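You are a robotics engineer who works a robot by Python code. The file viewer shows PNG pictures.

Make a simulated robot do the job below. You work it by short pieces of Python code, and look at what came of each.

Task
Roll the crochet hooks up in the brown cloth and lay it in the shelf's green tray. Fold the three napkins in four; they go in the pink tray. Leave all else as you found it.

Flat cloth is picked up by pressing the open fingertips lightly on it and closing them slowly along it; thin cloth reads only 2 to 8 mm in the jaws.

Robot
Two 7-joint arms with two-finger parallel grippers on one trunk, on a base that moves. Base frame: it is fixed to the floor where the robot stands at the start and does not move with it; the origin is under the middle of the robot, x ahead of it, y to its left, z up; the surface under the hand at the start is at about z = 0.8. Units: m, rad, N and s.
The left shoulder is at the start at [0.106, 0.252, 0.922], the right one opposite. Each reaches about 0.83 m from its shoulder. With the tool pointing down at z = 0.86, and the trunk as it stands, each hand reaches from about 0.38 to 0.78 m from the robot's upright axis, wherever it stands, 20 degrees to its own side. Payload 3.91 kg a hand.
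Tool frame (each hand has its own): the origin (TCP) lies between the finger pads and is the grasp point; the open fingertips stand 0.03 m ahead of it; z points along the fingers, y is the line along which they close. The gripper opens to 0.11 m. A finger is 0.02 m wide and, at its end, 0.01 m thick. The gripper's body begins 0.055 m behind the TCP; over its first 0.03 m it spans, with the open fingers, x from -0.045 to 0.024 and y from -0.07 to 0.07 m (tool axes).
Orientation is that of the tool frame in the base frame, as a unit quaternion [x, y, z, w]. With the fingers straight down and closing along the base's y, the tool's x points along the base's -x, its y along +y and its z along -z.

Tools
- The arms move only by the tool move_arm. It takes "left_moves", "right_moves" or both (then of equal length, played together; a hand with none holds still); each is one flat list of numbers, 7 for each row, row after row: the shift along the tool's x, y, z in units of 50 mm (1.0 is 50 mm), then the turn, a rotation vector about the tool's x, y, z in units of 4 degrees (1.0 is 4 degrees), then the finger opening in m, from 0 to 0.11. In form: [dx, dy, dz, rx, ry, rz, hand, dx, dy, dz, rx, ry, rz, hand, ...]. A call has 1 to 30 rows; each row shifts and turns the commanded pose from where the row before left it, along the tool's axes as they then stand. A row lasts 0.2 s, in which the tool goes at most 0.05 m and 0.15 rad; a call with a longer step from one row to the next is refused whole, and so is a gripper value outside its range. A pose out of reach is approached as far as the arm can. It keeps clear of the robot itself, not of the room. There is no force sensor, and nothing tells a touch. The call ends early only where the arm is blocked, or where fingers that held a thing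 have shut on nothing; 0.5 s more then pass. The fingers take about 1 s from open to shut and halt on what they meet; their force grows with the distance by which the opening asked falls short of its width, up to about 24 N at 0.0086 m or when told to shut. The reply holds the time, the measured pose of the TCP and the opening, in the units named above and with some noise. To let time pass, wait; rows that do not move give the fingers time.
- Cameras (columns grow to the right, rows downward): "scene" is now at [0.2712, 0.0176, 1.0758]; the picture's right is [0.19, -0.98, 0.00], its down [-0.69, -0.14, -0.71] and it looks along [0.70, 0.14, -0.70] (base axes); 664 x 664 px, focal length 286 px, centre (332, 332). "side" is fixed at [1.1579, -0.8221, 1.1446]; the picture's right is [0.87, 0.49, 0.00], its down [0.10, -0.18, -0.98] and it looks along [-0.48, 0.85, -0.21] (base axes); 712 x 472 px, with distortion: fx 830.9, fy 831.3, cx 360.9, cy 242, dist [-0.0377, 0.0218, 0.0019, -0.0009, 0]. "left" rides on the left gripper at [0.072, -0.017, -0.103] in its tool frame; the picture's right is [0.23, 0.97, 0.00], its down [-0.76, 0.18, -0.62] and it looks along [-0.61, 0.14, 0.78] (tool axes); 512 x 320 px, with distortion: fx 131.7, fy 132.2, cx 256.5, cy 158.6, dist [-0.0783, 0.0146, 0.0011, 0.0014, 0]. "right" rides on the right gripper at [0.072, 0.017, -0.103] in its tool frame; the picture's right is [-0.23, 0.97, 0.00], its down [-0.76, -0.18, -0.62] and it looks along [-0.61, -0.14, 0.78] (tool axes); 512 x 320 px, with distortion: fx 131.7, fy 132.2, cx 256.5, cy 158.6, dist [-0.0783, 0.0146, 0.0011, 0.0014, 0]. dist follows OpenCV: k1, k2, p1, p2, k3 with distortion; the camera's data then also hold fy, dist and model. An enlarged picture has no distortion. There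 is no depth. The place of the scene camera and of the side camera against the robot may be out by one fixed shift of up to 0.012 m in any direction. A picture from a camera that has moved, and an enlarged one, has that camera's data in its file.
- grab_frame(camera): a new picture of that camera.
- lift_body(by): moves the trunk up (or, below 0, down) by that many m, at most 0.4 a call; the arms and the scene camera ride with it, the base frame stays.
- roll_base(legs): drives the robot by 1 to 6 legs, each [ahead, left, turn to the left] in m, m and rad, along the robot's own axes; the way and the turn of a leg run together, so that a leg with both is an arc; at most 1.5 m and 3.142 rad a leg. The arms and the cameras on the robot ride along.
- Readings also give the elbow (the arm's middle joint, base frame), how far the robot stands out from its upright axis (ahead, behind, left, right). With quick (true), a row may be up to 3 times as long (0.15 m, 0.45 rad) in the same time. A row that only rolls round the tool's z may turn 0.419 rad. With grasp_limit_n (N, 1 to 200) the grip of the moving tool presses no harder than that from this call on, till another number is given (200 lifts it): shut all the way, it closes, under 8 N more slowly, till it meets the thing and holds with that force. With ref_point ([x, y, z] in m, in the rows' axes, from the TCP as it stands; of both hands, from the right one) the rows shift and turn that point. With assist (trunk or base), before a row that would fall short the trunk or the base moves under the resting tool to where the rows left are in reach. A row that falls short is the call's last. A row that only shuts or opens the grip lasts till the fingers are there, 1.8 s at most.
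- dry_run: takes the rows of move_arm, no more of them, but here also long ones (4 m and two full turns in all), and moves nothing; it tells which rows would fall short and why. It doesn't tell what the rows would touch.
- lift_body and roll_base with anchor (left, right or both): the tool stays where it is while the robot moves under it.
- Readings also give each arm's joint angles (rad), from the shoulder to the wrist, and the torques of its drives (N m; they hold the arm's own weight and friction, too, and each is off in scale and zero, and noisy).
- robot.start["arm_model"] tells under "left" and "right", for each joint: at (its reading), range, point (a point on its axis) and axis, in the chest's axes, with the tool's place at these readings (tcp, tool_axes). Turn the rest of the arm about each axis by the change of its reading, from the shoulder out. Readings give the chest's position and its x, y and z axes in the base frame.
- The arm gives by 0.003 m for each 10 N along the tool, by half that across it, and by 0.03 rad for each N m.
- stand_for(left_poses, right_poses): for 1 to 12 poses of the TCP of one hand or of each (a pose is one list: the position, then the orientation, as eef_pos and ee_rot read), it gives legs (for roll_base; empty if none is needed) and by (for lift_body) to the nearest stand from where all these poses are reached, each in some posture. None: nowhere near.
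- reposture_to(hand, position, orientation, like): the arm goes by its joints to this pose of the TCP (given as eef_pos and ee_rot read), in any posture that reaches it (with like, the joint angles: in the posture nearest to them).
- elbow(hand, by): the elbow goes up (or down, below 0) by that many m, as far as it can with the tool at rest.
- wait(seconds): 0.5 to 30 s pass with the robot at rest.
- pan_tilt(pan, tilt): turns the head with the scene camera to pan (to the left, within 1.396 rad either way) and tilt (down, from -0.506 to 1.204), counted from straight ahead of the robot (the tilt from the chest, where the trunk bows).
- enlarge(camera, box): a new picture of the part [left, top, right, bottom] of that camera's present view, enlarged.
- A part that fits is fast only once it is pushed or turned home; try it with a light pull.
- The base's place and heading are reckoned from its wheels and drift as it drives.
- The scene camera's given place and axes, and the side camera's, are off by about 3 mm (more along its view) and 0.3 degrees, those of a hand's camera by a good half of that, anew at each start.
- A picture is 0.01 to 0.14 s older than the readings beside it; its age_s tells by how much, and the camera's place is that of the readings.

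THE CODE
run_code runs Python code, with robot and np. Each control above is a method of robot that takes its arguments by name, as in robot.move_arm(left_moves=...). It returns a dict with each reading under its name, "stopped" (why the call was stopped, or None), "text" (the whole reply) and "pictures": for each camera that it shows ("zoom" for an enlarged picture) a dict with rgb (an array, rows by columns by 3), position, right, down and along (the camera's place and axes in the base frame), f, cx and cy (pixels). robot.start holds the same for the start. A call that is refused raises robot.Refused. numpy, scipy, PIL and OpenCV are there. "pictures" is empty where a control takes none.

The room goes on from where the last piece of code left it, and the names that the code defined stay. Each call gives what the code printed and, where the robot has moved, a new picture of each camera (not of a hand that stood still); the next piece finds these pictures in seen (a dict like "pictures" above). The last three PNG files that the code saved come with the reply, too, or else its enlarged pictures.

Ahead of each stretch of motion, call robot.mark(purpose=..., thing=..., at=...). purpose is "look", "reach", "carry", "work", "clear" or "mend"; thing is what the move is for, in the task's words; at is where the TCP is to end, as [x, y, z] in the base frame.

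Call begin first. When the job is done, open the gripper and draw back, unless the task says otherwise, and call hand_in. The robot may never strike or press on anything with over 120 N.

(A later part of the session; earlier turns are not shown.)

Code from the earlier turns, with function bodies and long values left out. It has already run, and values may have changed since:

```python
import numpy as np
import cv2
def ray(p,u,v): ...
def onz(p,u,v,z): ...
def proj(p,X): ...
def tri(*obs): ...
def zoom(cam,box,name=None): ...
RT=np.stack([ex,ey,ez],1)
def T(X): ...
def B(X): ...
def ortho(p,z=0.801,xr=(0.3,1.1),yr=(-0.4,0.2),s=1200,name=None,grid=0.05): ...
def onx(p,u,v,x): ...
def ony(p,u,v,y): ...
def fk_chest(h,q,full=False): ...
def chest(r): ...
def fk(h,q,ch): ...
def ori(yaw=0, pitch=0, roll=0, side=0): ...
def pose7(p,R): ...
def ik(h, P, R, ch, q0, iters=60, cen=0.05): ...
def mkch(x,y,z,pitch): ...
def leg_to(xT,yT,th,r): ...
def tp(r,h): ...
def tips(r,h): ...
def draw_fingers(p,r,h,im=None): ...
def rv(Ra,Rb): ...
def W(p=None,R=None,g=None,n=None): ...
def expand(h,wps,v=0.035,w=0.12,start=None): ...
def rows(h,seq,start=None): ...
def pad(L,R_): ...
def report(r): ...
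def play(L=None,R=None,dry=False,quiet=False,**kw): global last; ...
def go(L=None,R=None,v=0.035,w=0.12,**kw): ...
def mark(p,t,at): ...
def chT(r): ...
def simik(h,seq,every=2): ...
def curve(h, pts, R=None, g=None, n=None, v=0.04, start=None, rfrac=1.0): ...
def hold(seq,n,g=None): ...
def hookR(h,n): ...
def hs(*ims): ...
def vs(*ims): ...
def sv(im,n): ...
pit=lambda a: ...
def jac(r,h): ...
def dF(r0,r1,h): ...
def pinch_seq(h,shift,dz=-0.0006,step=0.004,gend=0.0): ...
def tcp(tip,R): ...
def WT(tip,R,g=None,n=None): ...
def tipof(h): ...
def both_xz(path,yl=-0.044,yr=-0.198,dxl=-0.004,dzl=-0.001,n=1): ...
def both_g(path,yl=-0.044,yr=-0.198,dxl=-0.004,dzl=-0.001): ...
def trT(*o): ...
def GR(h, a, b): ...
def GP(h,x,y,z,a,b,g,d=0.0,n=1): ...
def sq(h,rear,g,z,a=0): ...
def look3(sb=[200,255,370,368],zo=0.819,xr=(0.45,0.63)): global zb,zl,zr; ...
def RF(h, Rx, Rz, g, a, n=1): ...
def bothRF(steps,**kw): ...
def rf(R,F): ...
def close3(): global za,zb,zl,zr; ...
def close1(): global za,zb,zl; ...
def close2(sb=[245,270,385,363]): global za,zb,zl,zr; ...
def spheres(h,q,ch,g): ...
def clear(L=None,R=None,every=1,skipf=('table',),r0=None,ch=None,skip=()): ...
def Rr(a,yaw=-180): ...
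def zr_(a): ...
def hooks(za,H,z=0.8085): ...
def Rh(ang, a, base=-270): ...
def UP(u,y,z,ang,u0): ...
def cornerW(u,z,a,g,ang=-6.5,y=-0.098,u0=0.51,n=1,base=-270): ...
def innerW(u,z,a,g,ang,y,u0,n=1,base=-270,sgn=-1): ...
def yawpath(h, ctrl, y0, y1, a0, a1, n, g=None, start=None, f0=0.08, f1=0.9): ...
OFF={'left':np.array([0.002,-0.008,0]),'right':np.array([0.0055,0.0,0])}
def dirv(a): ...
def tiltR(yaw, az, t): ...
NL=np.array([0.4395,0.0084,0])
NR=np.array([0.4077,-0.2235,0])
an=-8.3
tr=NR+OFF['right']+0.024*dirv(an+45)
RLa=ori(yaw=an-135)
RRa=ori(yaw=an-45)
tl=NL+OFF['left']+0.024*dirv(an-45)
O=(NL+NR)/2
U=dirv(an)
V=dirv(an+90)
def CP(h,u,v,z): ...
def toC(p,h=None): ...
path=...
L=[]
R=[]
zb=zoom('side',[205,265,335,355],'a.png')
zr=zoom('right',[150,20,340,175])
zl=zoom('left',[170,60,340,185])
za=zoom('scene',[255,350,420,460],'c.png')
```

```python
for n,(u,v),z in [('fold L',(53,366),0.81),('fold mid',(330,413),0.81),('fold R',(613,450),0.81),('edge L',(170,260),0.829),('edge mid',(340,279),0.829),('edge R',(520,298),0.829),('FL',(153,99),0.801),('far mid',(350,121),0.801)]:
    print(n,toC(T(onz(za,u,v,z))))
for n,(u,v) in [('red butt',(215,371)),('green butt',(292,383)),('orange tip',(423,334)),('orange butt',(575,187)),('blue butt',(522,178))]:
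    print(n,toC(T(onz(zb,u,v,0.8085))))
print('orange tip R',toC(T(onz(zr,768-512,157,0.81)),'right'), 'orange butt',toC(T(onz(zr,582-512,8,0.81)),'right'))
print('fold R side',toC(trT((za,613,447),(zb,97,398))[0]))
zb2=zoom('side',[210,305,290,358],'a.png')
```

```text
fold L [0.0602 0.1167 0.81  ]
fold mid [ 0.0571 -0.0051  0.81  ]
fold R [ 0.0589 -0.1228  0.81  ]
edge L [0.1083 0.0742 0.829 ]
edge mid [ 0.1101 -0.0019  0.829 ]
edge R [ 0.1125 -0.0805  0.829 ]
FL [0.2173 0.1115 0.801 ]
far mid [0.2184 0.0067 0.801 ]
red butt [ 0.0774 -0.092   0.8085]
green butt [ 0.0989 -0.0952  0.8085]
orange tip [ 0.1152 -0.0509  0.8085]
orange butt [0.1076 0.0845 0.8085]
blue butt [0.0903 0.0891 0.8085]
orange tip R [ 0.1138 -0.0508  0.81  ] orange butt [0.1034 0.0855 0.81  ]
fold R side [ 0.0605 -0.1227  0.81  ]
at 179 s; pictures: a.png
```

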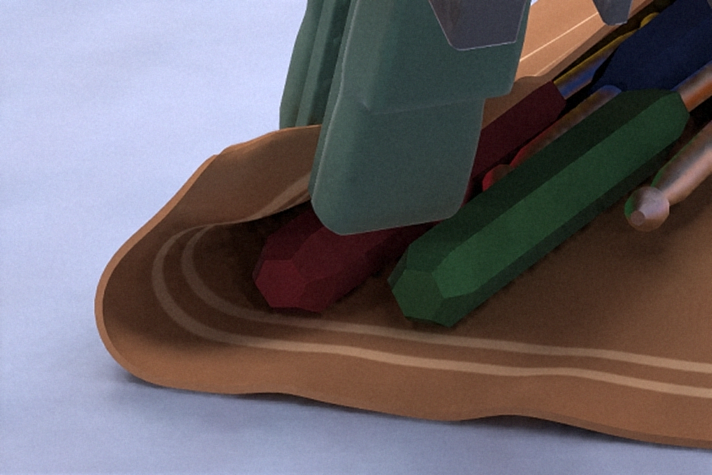

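```python
eL=dirv(an+45);eR=dirv(an-45);pL=tipof('left').copy();pR=tipof('right').copy()
L=[];R=[]
for g,t,dz,b in [(0.0,27,-0.002,0.0),(0.013,21,-0.003,0.001),(0.02,14,-0.003,0.002),(0.026,7,-0.003,0.004),(0.03,0,-0.004,0.005)]:
    L.append(WT(pL+(g/2-b)*eL+[0,0,dz],tiltR(an-45,an+225,t),g,n=1));R.append(WT(pR+(g/2-b)*eR+[0,0,dz],tiltR(an-135,an+135,t),g,n=1))
r=go(L,R)
zb=zoom('side',[205,275,335,360],'a.png');zr=zoom('right',[170,60,330,175]);zl=zoom('left',[180,60,340,175]);sv(hs(zl['rgb'],zr['rgb']),'b.png');za=zoom('scene',[255,350,420,460],'c.png')
```

```text
l P [ 0.5402 -0.0262  0.8524] err [-2.1 -1.4  0.9] rot0.6 g 0.0297 q [ 1.85  0.48 -1.53  1.81  1.37 -1.55  0.4 ] elb [0.44 0.27 1.05]
r P [ 0.5104 -0.2228  0.8534] err [-0.1 -0.3 -0.1] rot0.3 g 0.03 q [ 2.31  0.47 -2.09  1.97 -1.52  1.11  0.8 ] elb [ 0.44 -0.49  1.18]
at 180 s; pictures: scene, right, left, side, a.png, b.png, c.png
```

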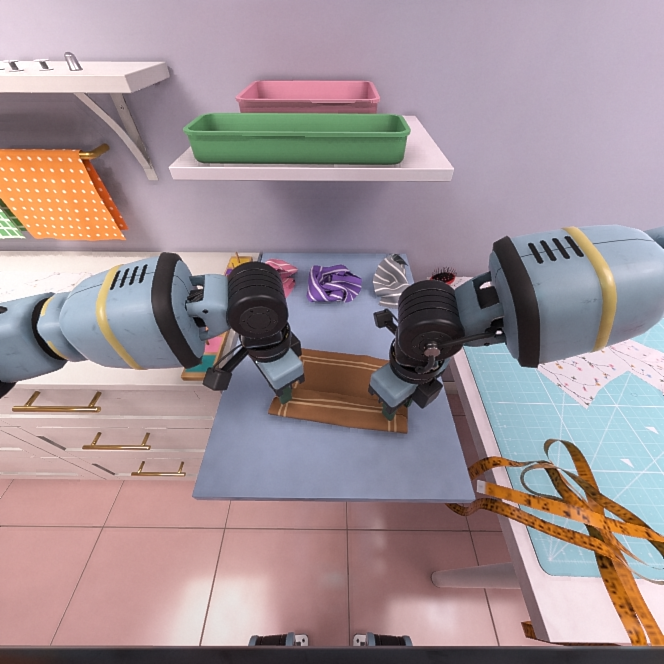

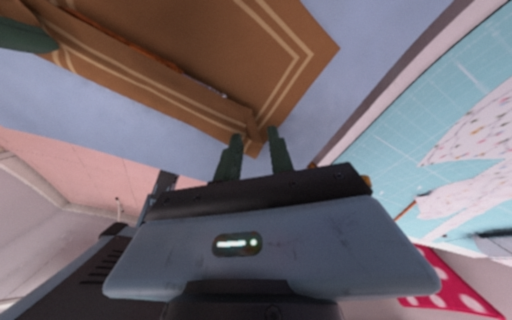

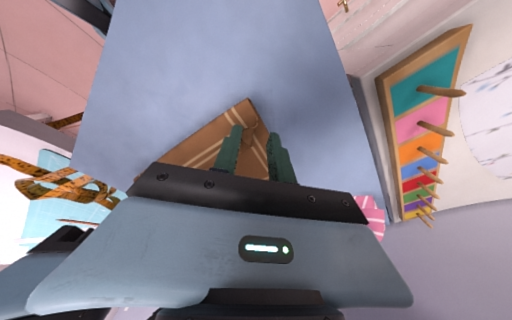

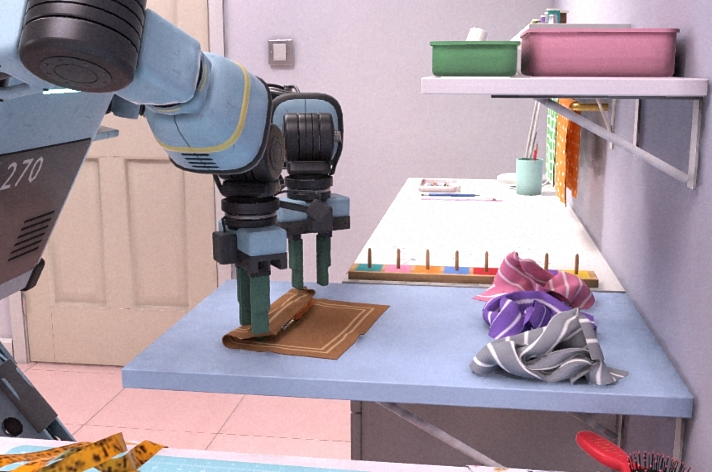

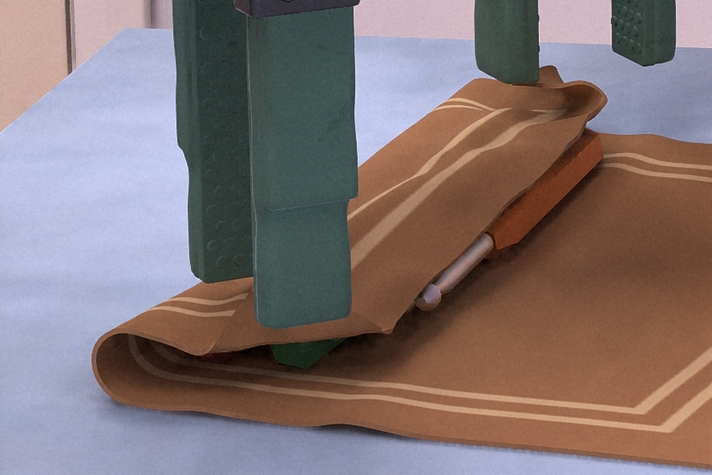

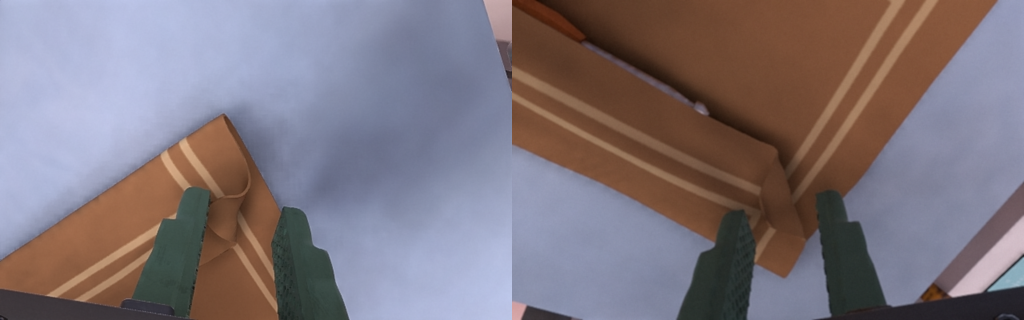

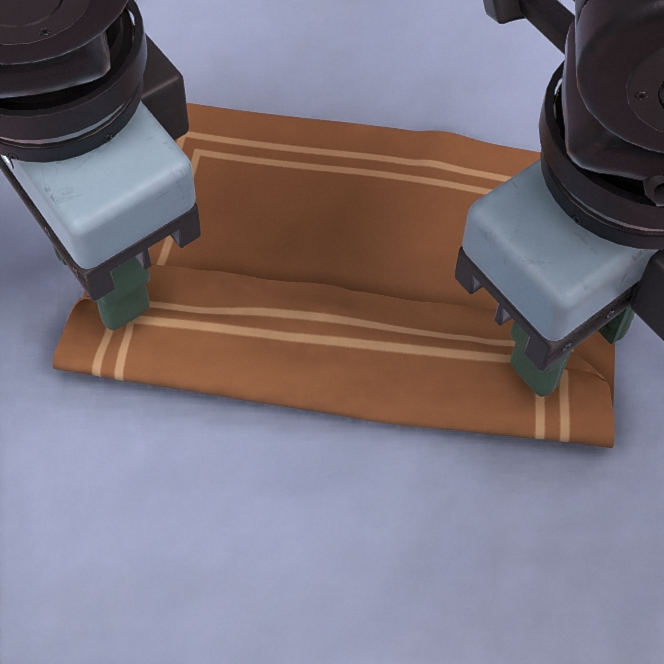

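```python
FRt=T(onz(seen['right'],339,49,0.803));print(FRt,toC(FRt,'right'), toC(T(onz(seen['side'],338,359,0.801))))
FL=T(onz(za,153,99,0.801)) if False else np.array([0.6555,-0.0295,0])
tl=FL+OFF['left']+0.024*dirv(an-135);tr=np.r_[FRt[:2],0]+0.024*dirv(an+135)
RLb=ori(yaw=an-45);RRb=ori(yaw=an-135)
L=curve('left',[tcp(tipof('left')+[0,0,0.025],RLb),tcp(tl+[0,0,0.85],RLb),tcp(tl+[0,0,0.815],RLb)],R=RLb,g=0.032,n=6)
R=curve('right',[tcp(tipof('right')+[0,0,0.025],RRb),tcp(tr+[0,0,0.85],RRb),tcp(tr+[0,0,0.817],RRb)],R=RRb,g=0.032,n=6)
clear(L,R)
mark('reach','brown cloth',tcp(tr+[0,0,0.803],RRb))
r=play(L,R)
zb=zoom('side',[210,275,400,372],'a.png');zr=zoom('right',[170,70,330,185]);zl=zoom('left',[180,70,340,185]);za=zoom('scene',[255,335,425,455],'c.png')
sv(hs(ortho(zl,z=0.801,xr=(0.59,0.69),yr=(-0.10,0.0),s=4500,grid=0.01),ortho(zr,z=0.803,xr=(0.56,0.66),yr=(-0.29,-0.19),s=4500,grid=0.01)),'b.png')
print(tl,tr)
```

```text
[ 0.6186 -0.2613  0.803 ] [ 0.2097 -0.1248  0.803 ] [ 0.2136 -0.122   0.801 ]
{} jointmargin {'left': np.float64(0.49), 'right': np.float64(0.57)}
l P [ 0.6404 -0.0493  0.8456] err [-1.9 -1.5  0.6] rot0.4 g 0.0328 q [ 1.86  0.27 -1.51  1.31  1.39 -1.52  0.1 ] elb [0.46 0.2  1.06]
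r P [ 0.6043 -0.2424  0.8465] err [ 0.1 -0.3 -0.5] rot0.1 g 0.033 q [ 2.24  0.43 -2.07  1.6  -1.41  1.15  0.46] elb [ 0.45 -0.48  1.16]
[ 0.6423 -0.0478  0.    ] [ 0.6042 -0.2421  0.    ]
at 182 s; pictures: scene, right, left, side, a.png, c.png, b.png
```

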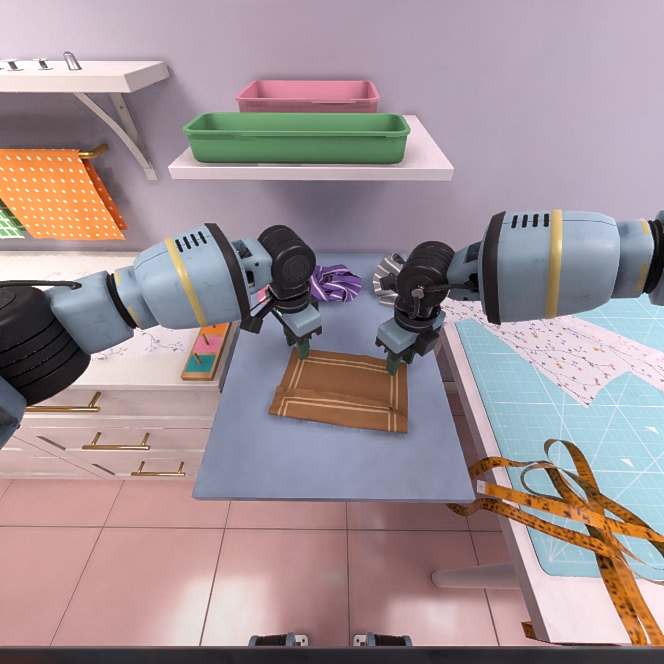

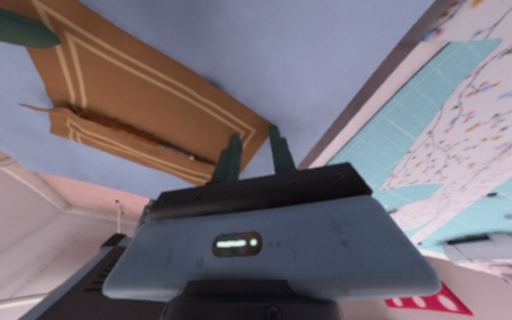

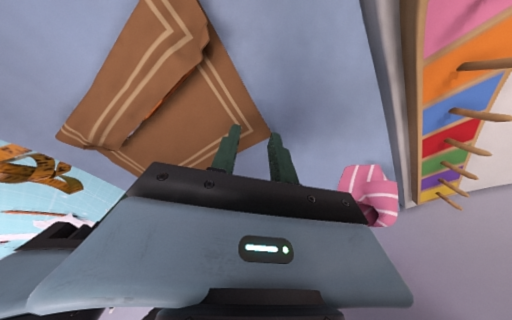

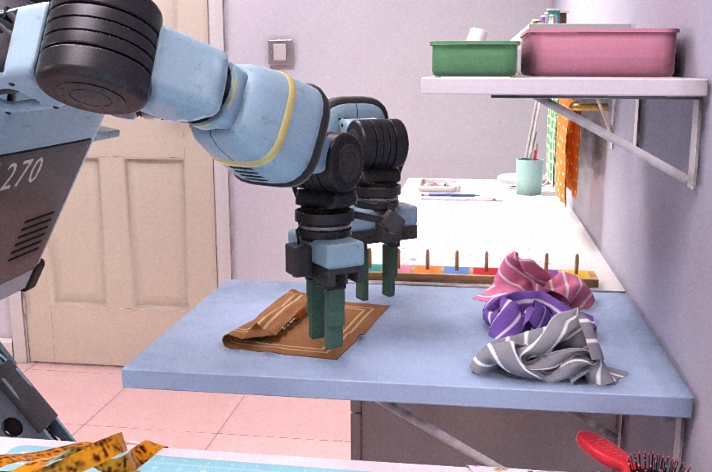

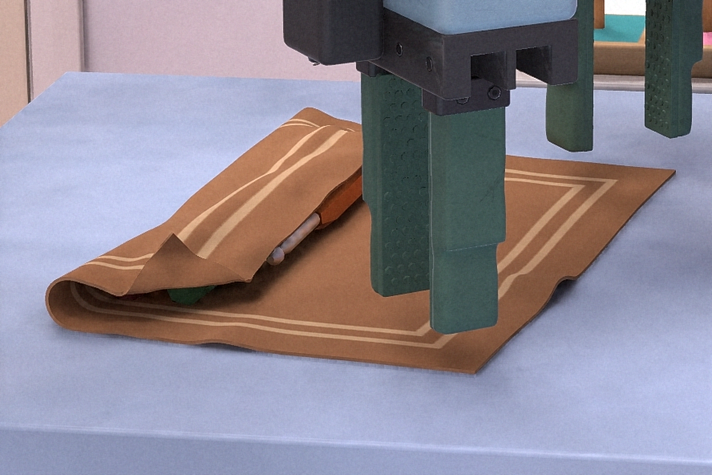

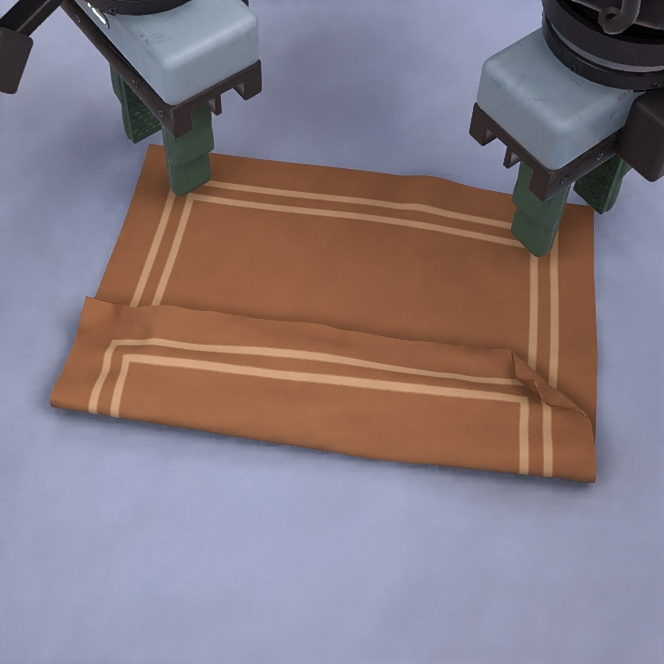

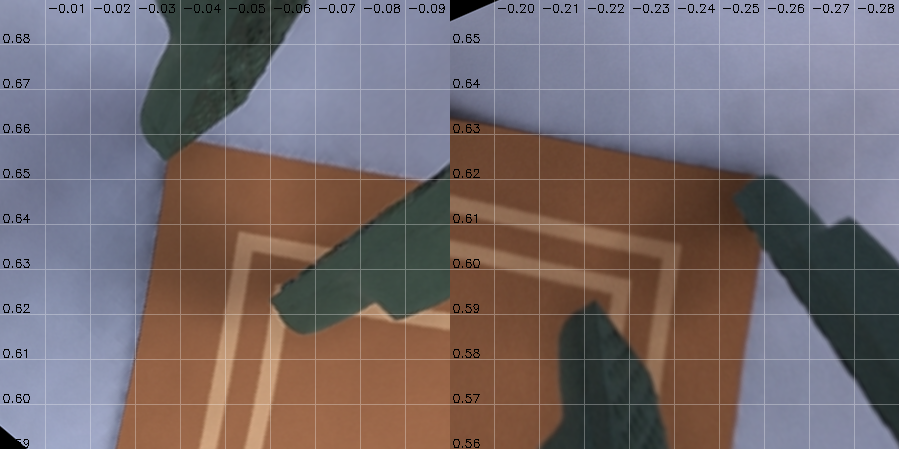

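```python
tr=tr+[0.0008,-0.0004,0]
L=expand('left',[WT(tl+[0,0,0.806],RLb,n=1),WT(tl+[0,0,0.802],RLb,n=1),WT(tl+[0,0,0.8003],RLb,n=1)])
R=expand('right',[WT(tr+[0,0,0.808],RRb,n=1),WT(tr+[0,0,0.804],RRb,n=1),WT(tr+[0,0,0.8022],RRb,n=1)])
r=play(L,R)
mark('work','brown cloth',R[-1][0])
r=play(pinch_seq('left',0.012*dirv(an-135)),pinch_seq('right',0.012*dirv(an+135)))
zb=zoom('side',[260,275,400,368],'a.png');zr=zoom('right',[190,80,320,185]);zl=zoom('left',[190,80,320,185]);sv(hs(zl['rgb'],zr['rgb']),'b.png')
print(toC(tipof('left'),'left'),toC(tipof('right'),'right'))
```

```text
l P [ 0.6403 -0.049   0.8307] err [-1.9 -1.1  0.4] rot0.4 g 0.0328 q [ 1.85  0.27 -1.54  1.3   1.38 -1.49  0.1 ] elb [0.46 0.2  1.05]
r P [ 0.605  -0.2425  0.8336] err [-0.  -0.   1.4] rot0.2 g 0.0302 q [ 2.21  0.43 -2.08  1.58 -1.43  1.13  0.46] elb [ 0.45 -0.48  1.15]
l P [ 0.6309 -0.0561  0.8302] err [-1.7 -1.1  0.5] rot0.3 g 0.0025 q [ 1.85  0.27 -1.54  1.33  1.38 -1.49  0.14] elb [0.46 0.2  1.05]
r P [ 0.5985 -0.2335  0.8335] err [ 0.6 -0.7  1.9] rot0.4 g 0.0022 q [ 2.21  0.41 -2.07  1.61 -1.44  1.13  0.5 ] elb [ 0.45 -0.47  1.15]
[0.1927 0.0853 0.7997] [ 0.1851 -0.0996  0.8016]
at 185 s; pictures: scene, right, left, side, a.png, b.png
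```

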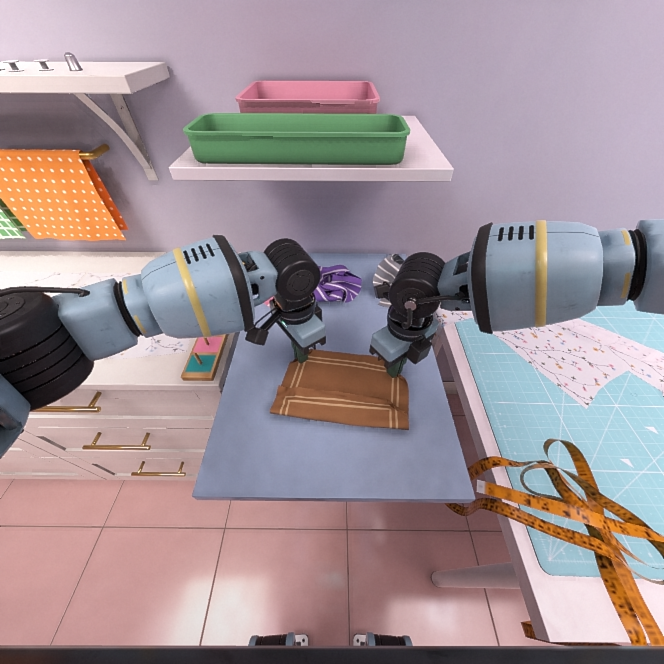

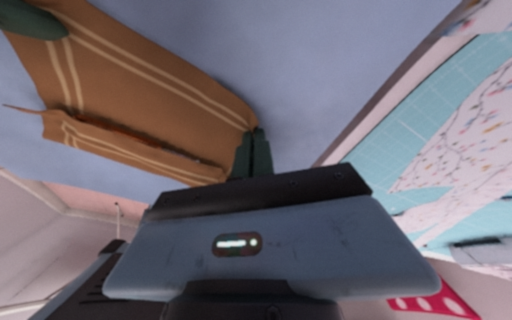

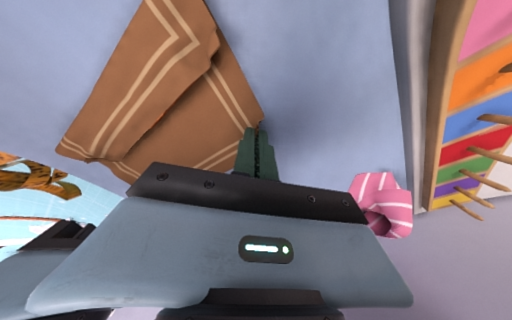

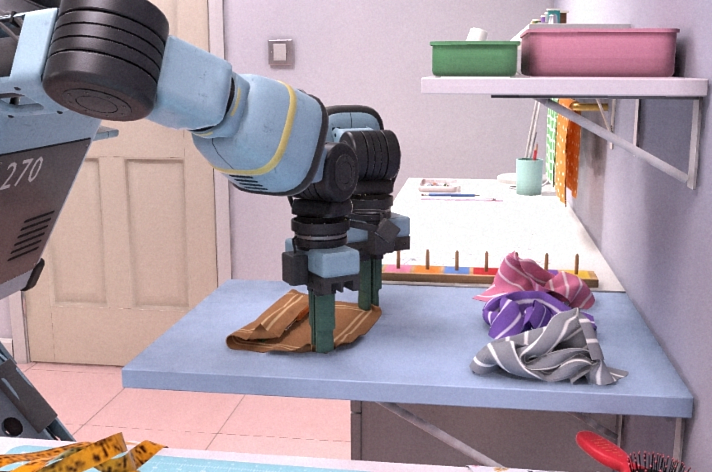

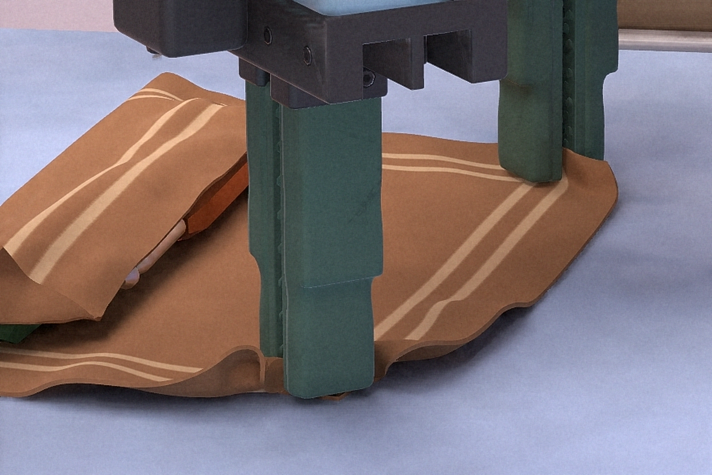

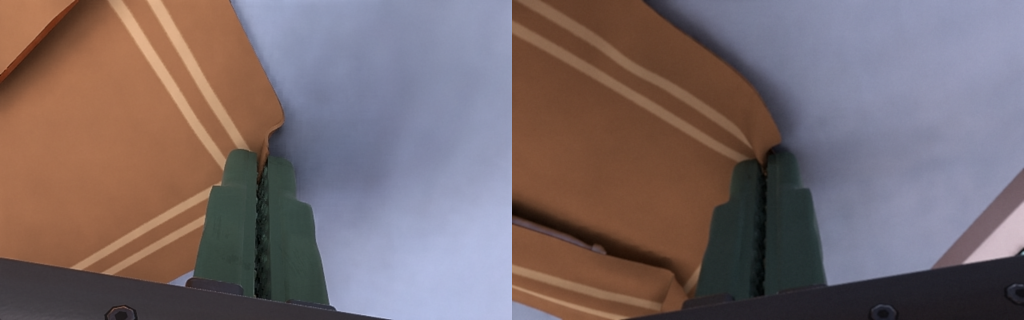

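```python
za=zoom('scene',[255,335,425,455],'a.png');zb2=zoom('side',[215,280,335,360],'b.png')
```

```text
at 185 s; pictures: a.png, b.png
```

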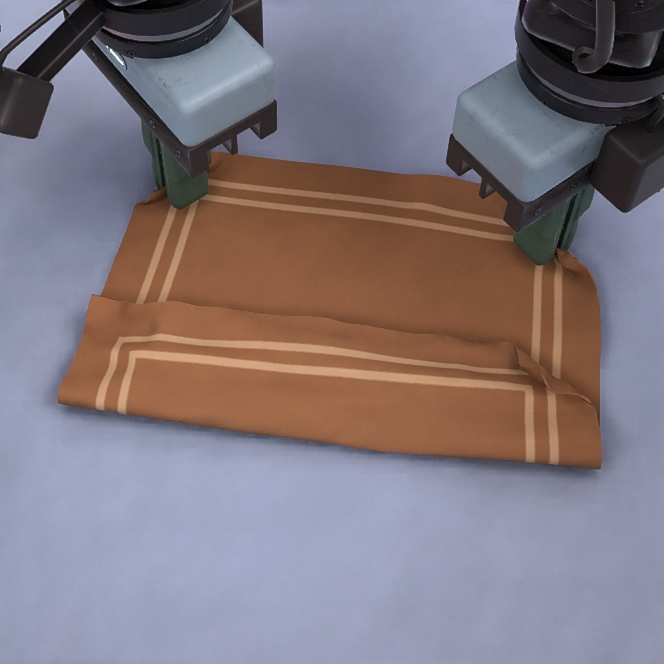

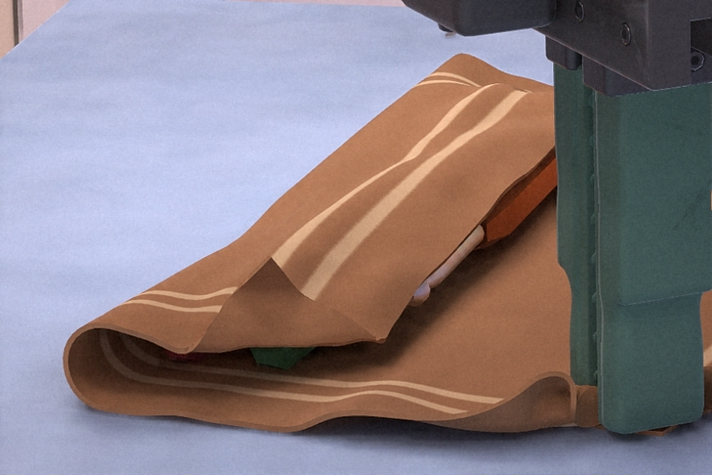

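```python
for n,(u,v),z in [('fold L',(57,403),0.81),('fold mid',(330,443),0.81),('fold R',(601,467),0.81),('edge L',(160,302),0.818),('edge mid',(340,321),0.816),('edge R',(512,342),0.814),('far mid',(340,165),0.803)]:
    print(n,toC(T(onz(za,u,v,z))))
print('tip',toC(T(onz(zb2,420,295,0.8085))),'edgeR',toC(trT((za,515,343),(zb2,385,340))[0]))
def farpath(pts):
    L=[];R=[]
    for (u,z,hw,s,t,vc,du) in pts:
        L.append(WT(CP('left',u+du,vc+hw,z),tiltR(an-45-90*s,an-45*s,t),n=1))
        R.append(WT(CP('right',u-du,vc-hw,z),tiltR(an-135+90*s,an+45*s,t),n=1))
    return expand('left',L),expand('right',R)
uz=[(0.1895,0.805),(0.188,0.815),(0.184,0.828),(0.176,0.841),(0.165,0.853),(0.151,0.862),(0.135,0.867),(0.119,0.868),(0.103,0.865),(0.089,0.858),(0.078,0.849),(0.070,0.840)]
pts=[(u,z,0.0925-0.001*min(1,i/4),np.clip((i+0.3)/13,0,1),28*np.clip((i-1)/12,0,1),-0.007+0.001*i/11,0.0038*(1-i/11)) for i,(u,z) in enumerate(uz)]
L,R=farpath(pts);clear(L,R)
```

```text
fold L [0.0608 0.1148 0.81  ]
fold mid [ 0.0605 -0.0086  0.81  ]
fold R [ 0.0672 -0.1255  0.81  ]
edge L [0.1135 0.0792 0.818 ]
edge mid [ 0.1173 -0.0057  0.816 ]
edge R [ 0.1194 -0.0856  0.814 ]
far mid [0.2177 0.0067 0.803 ]
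tip [ 0.1212 -0.0553  0.8085] edgeR [ 0.124  -0.0871  0.808 ]
{} jointmargin {'left': np.float64(0.31), 'right': np.float64(0.16)}
at 185 s; pictures: none, as the robot has not moved
```

```python
mark('work','brown cloth',CP('right',0.055,-0.1,0.845))
r=play(L,R)
zb=zoom('side',[205,255,345,360],'a.png');zr=zoom('right',[130,10,340,175]);zl=zoom('left',[150,30,360,185]);sv(hs(zl['rgb'],zr['rgb']),'b.png');za=zoom('scene',[255,360,425,470],'c.png')
```

```text
l P [ 0.5013 -0.0296  0.8676] err [-1.8 -1.3  0.1] rot0.5 g 0.0025 q [ 1.87  0.7  -1.63  2.21  1.08 -1.2  -0.73] elb [0.4  0.33 1.07]
r P [ 0.4738 -0.2208  0.8697] err [-0.2 -0.6  0.2] rot0.2 g 0.0022 q [ 2.37  0.6  -2.18  2.36 -2.15  0.97 -0.05] elb [ 0.42 -0.53  1.19]
at 188 s; pictures: scene, right, left, side, a.png, b.png, c.png
```

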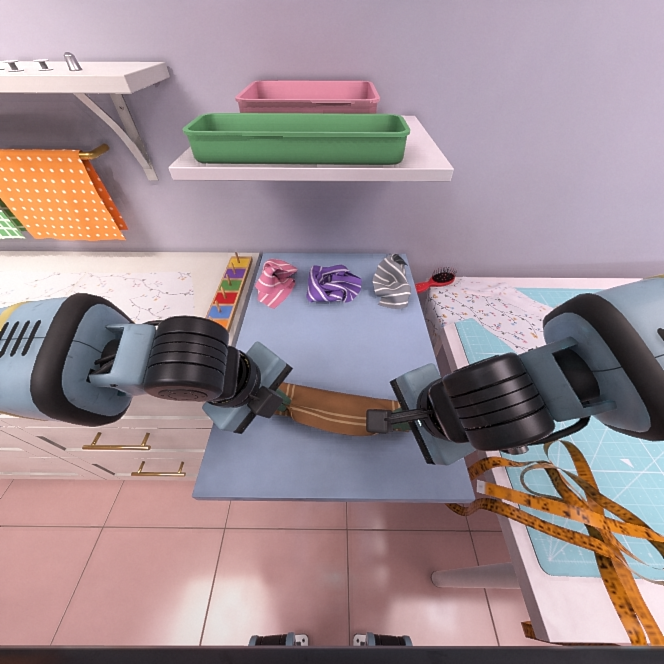

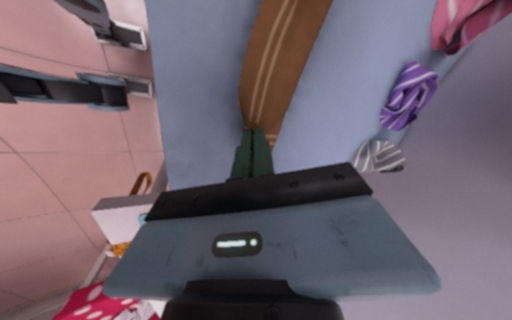

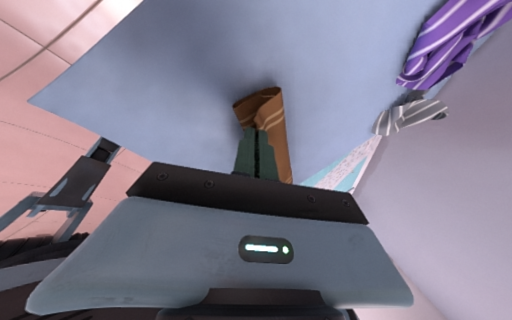

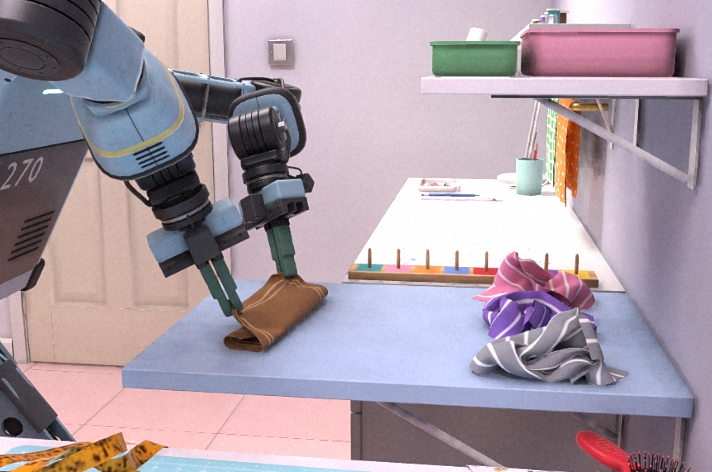

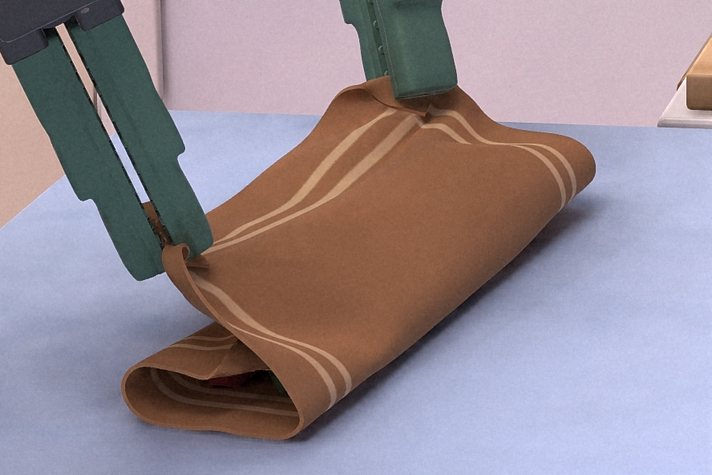

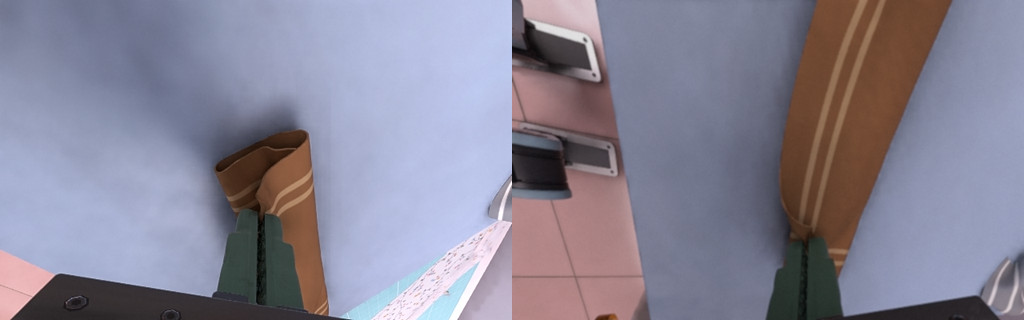

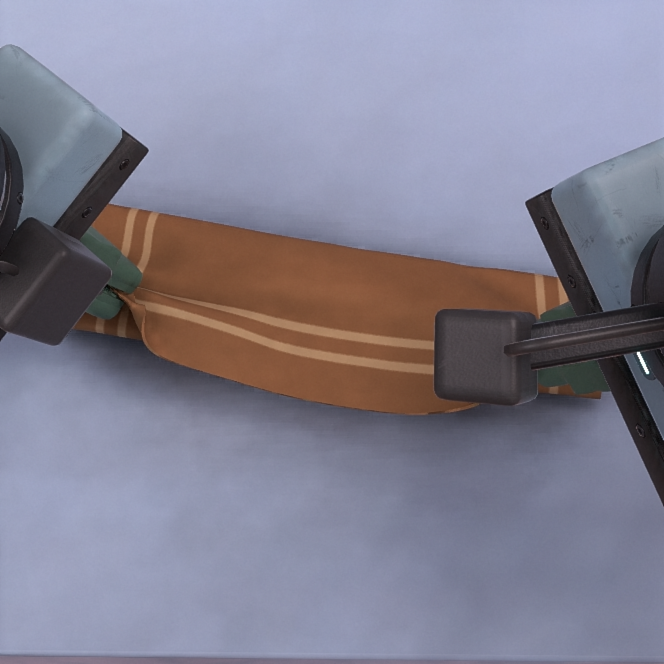

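```python
for n,(u,v),z in [('front L',(115,205),0.815),('front mid',(340,243),0.814),('front R',(540,275),0.812),('edge mid',(340,406),0.83),('rear R',(601,398),0.81)]:
    print(n,toC(T(onz(za,u,v,z))))
def onv(p,u,v,v0):
    o,d=ray(p,u,v);o=T(o);d=RT.T@d;t=(v0-(o-O)@V)/(d@V);return toC(o+t*d)
for n,(u,v) in [('rear',(121,392)),('front',(305,415)),('top inner',(180,346)),('bottom',(160,430)),('red',(225,385))]: print(n,onv(zb,u,v,-0.125))
for n,(u,v) in [('front L',(595,160)),]: print(n,onv(zb,u,v,0.113))
print(toC(T(onz(zl,217,166,0.81)),'left'),toC(T(onz(zl,307,132,0.81)),'left'))
zl2=zoom('left',[225,85,295,135],'a.png');zb2=zoom('side',[220,315,275,357],'b.png')
```

```text
front L [0.1223 0.1036 0.815 ]
front mid [ 0.1186 -0.0056  0.814 ]
front R [ 0.117  -0.0987  0.812 ]
edge mid [ 0.0354 -0.0158  0.83  ]
rear R [ 0.0634 -0.1254  0.81  ]
rear [ 0.0649 -0.125   0.8097]
front [ 0.1192 -0.125   0.8082]
top inner [ 0.083  -0.125   0.8245]
bottom [ 0.0762 -0.125   0.7998]
red [ 0.0959 -0.125   0.8146]
front L [0.1234 0.113  0.8174]
[0.063  0.1146 0.81  ] [0.1224 0.1067 0.81  ]
at 188 s; pictures: a.png, b.png
```

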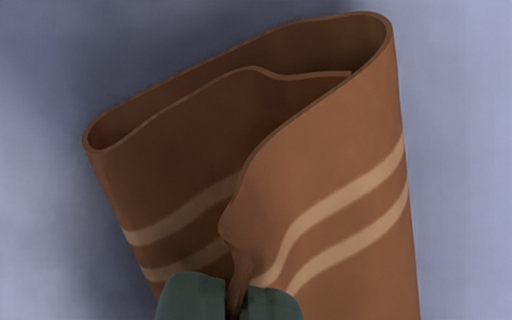

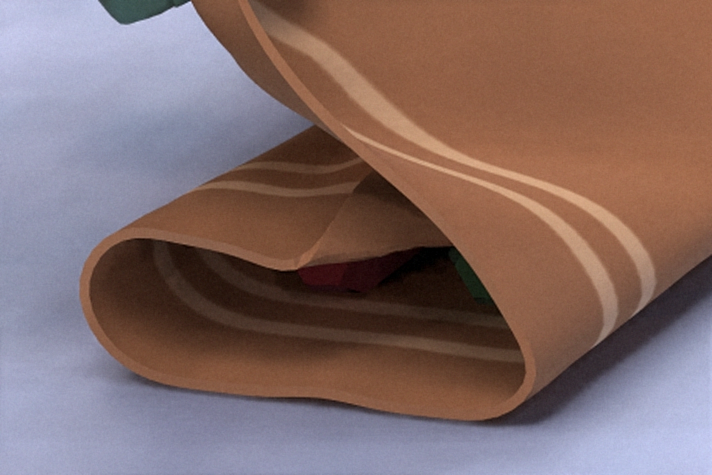

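```python
pts=[(0.064,0.833,0.092,0.945,25,-0.006,-0.0005),(0.060,0.827,0.0935,1,25,-0.006,-0.001),(0.057,0.8215,0.0945,1,25,-0.006,-0.001)]
L,R=farpath(pts);clear(L,R)
r=play(L,R)
zb=zoom('side',[195,275,335,365],'a.png');zl=zoom('left',[200,70,320,160],'b.png');za=zoom('scene',[255,365,425,475],'c.png')
```

```text
{} jointmargin {'left': np.float64(0.28), 'right': np.float64(0.12)}
l P [ 0.4887 -0.023   0.8485] err [-1.6 -1.1 -0.2] rot0.3 g 0.0025 q [ 1.85  0.75 -1.67  2.24  1.03 -1.11 -0.92] elb [0.39 0.34 1.06]
r P [ 0.4617 -0.2237  0.8512] err [-0.1 -0.8  0.5] rot0.3 g 0.0022 q [ 2.3   0.64 -2.19  2.39 -2.28  0.96 -0.21] elb [ 0.42 -0.54  1.17]
at 190 s; pictures: scene, right, left, side, a.png, b.png, c.png
```

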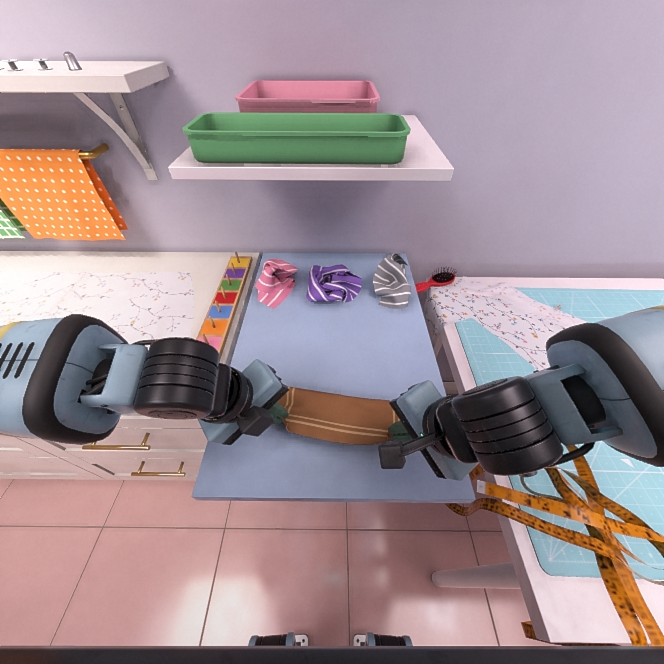

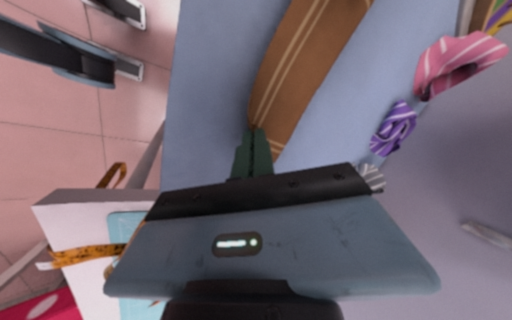

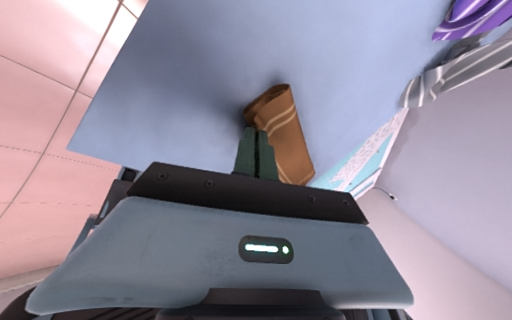

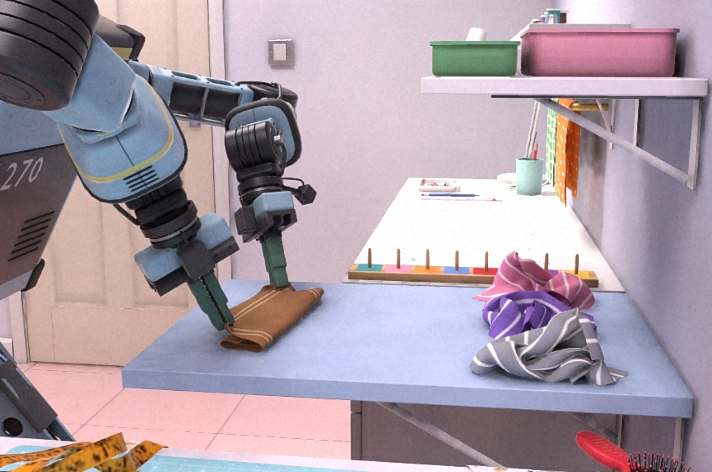

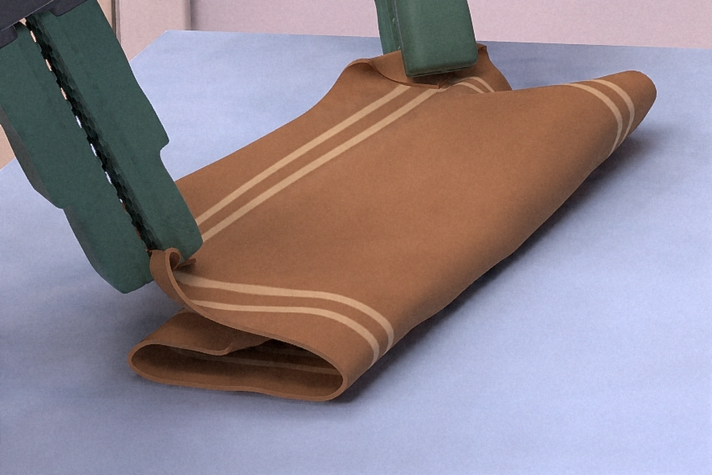

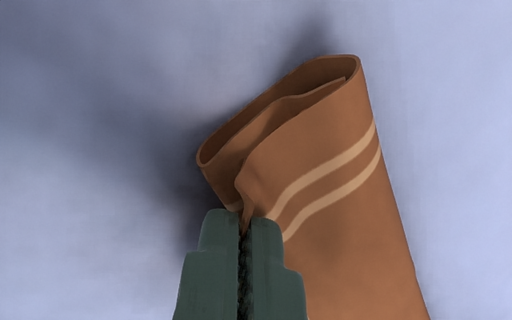

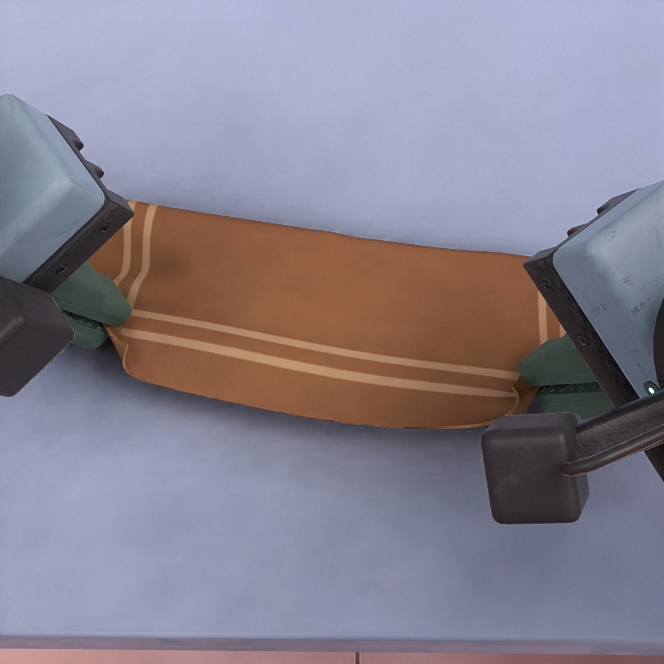

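```python
for n,(u,v),z in [('front L',(135,201),0.815),('front mid',(340,233),0.813),('front R',(525,256),0.812),('edge mid',(340,421),0.812),('edge L',(150,383),0.818)]:
    print(n,toC(T(onz(za,u,v,z))))
print(onv(zb,128,358,-0.125),onv(zb,345,385,-0.125),toC(T(onz(zl,196,158,0.808)),'left'),toC(T(onz(zl,358,57,0.81)),'left'))
eL=dirv(an+135);eR=dirv(an-135);pL=tipof('left').copy();pR=tipof('right').copy()
L=[];R=[]
for g,t,dz,b in [(0.0,22,-0.001,0.0),(0.013,17,-0.001,0.001),(0.02,11,-0.001,0.002),(0.026,5,-0.001,0.003),(0.03,0,-0.001,0.003)]:
    L.append(WT(pL+(g/2-b)*eL+[0,0,dz],tiltR(an-135,an-45,t),g,n=1));R.append(WT(pR+(g/2-b)*eR+[0,0,dz],tiltR(an-45,an+45,t),g,n=1))
r=go(L,R)
zb=zoom('side',[185,275,335,365],'a.png');zr=zoom('right',[170,60,330,175]);zl=zoom('left',[180,60,340,175]);sv(hs(zl['rgb'],zr['rgb']),'b.png');za=zoom('scene',[255,365,425,475],'c.png')
```

```text
front L [0.1152 0.0919 0.815 ]
front mid [ 0.114  -0.0062  0.813 ]
front R [ 0.1155 -0.0918  0.812 ]
edge mid [ 0.028  -0.0172  0.812 ]
edge L [0.0296 0.0635 0.818 ]
[ 0.0608 -0.125   0.8066] [ 0.1179 -0.125   0.8052] [0.0591 0.1135 0.808 ] [0.1171 0.1059 0.81  ]
l P [ 0.489  -0.0241  0.8509] err [-1.6 -1.7  0.4] rot0.2 g 0.03 q [ 1.96  0.52 -1.7   2.    1.41 -1.45 -1.  ] elb [0.44 0.28 1.08]
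r P [ 0.4627 -0.2233  0.8522] err [ 0.3 -0.8 -0.3] rot0.3 g 0.03 q [ 2.37  0.46 -2.17  2.13 -1.56  1.04 -0.62] elb [ 0.44 -0.49  1.2 ]
at 191 s; pictures: scene, right, left, side, a.png, b.png, c.png
```

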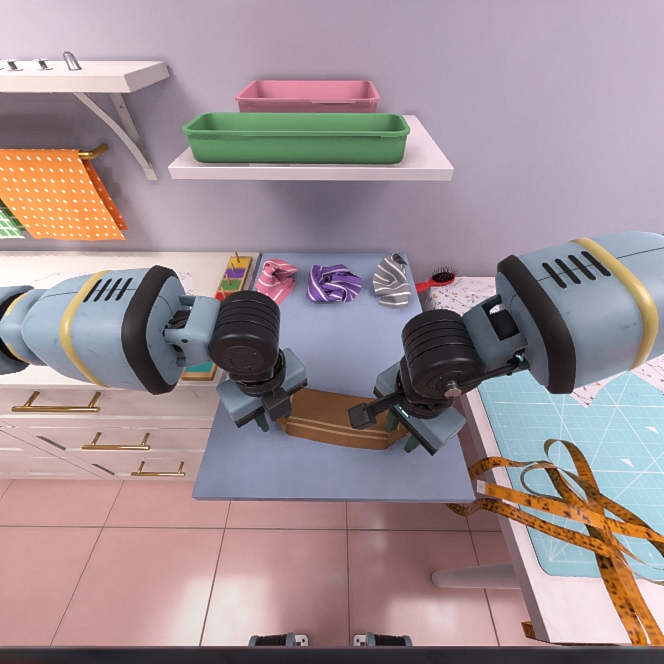

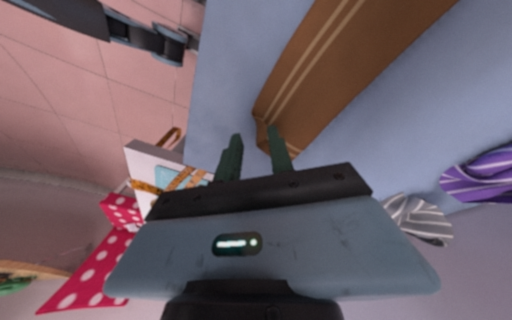

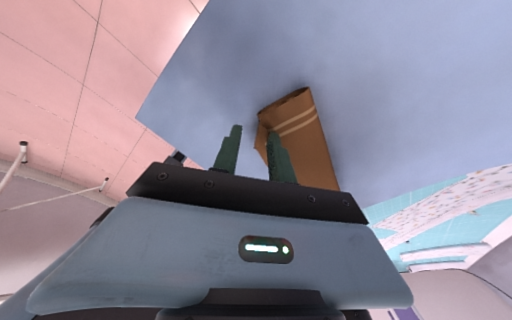

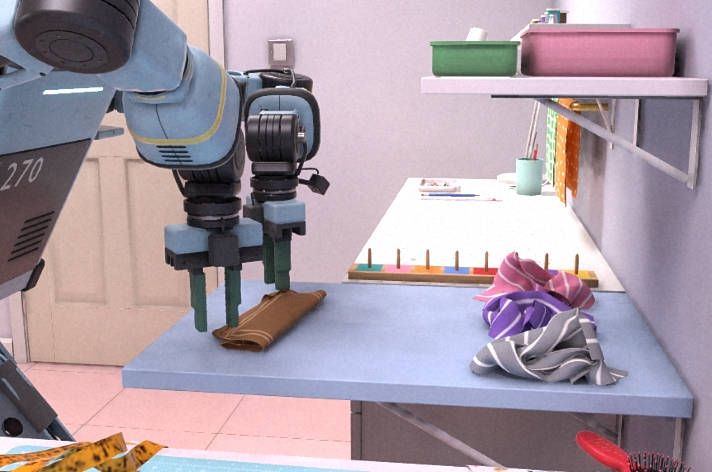

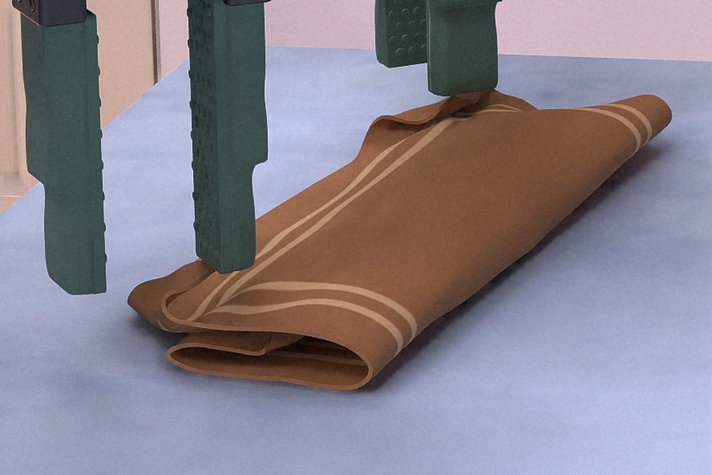

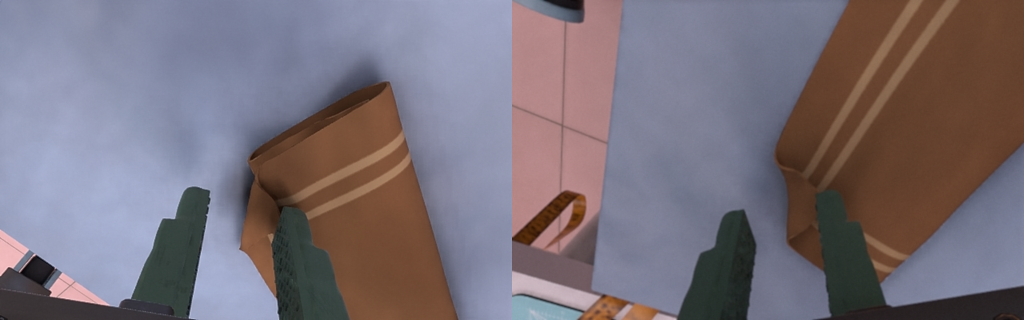

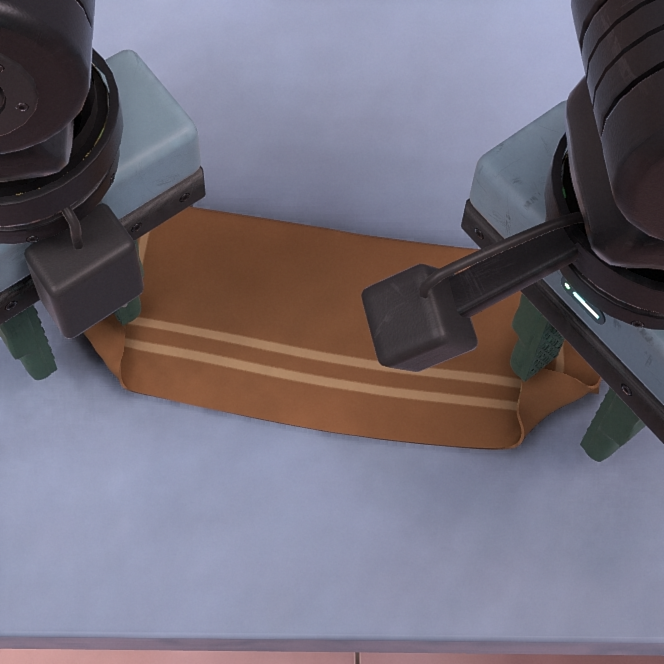

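```python
zr2=zoom('right',[235,95,300,165]);zl2=zoom('left',[230,100,300,165]);sv(hs(cv2.resize(zl2['rgb'],None,fx=1.5,fy=1.5),cv2.resize(zr2['rgb'],None,fx=1.5,fy=1.5)),'a.png')
zb2=zoom('side',[205,310,265,355],'b.png');zb3=zoom('side',[250,275,310,315],'c.png')
print(toC(tipof('left'),'left'),toC(tipof('right'),'right'))
```

```text
[0.0475 0.097  0.8205] [ 0.0495 -0.109   0.8225]
at 191 s; pictures: a.png, b.png, c.png
```

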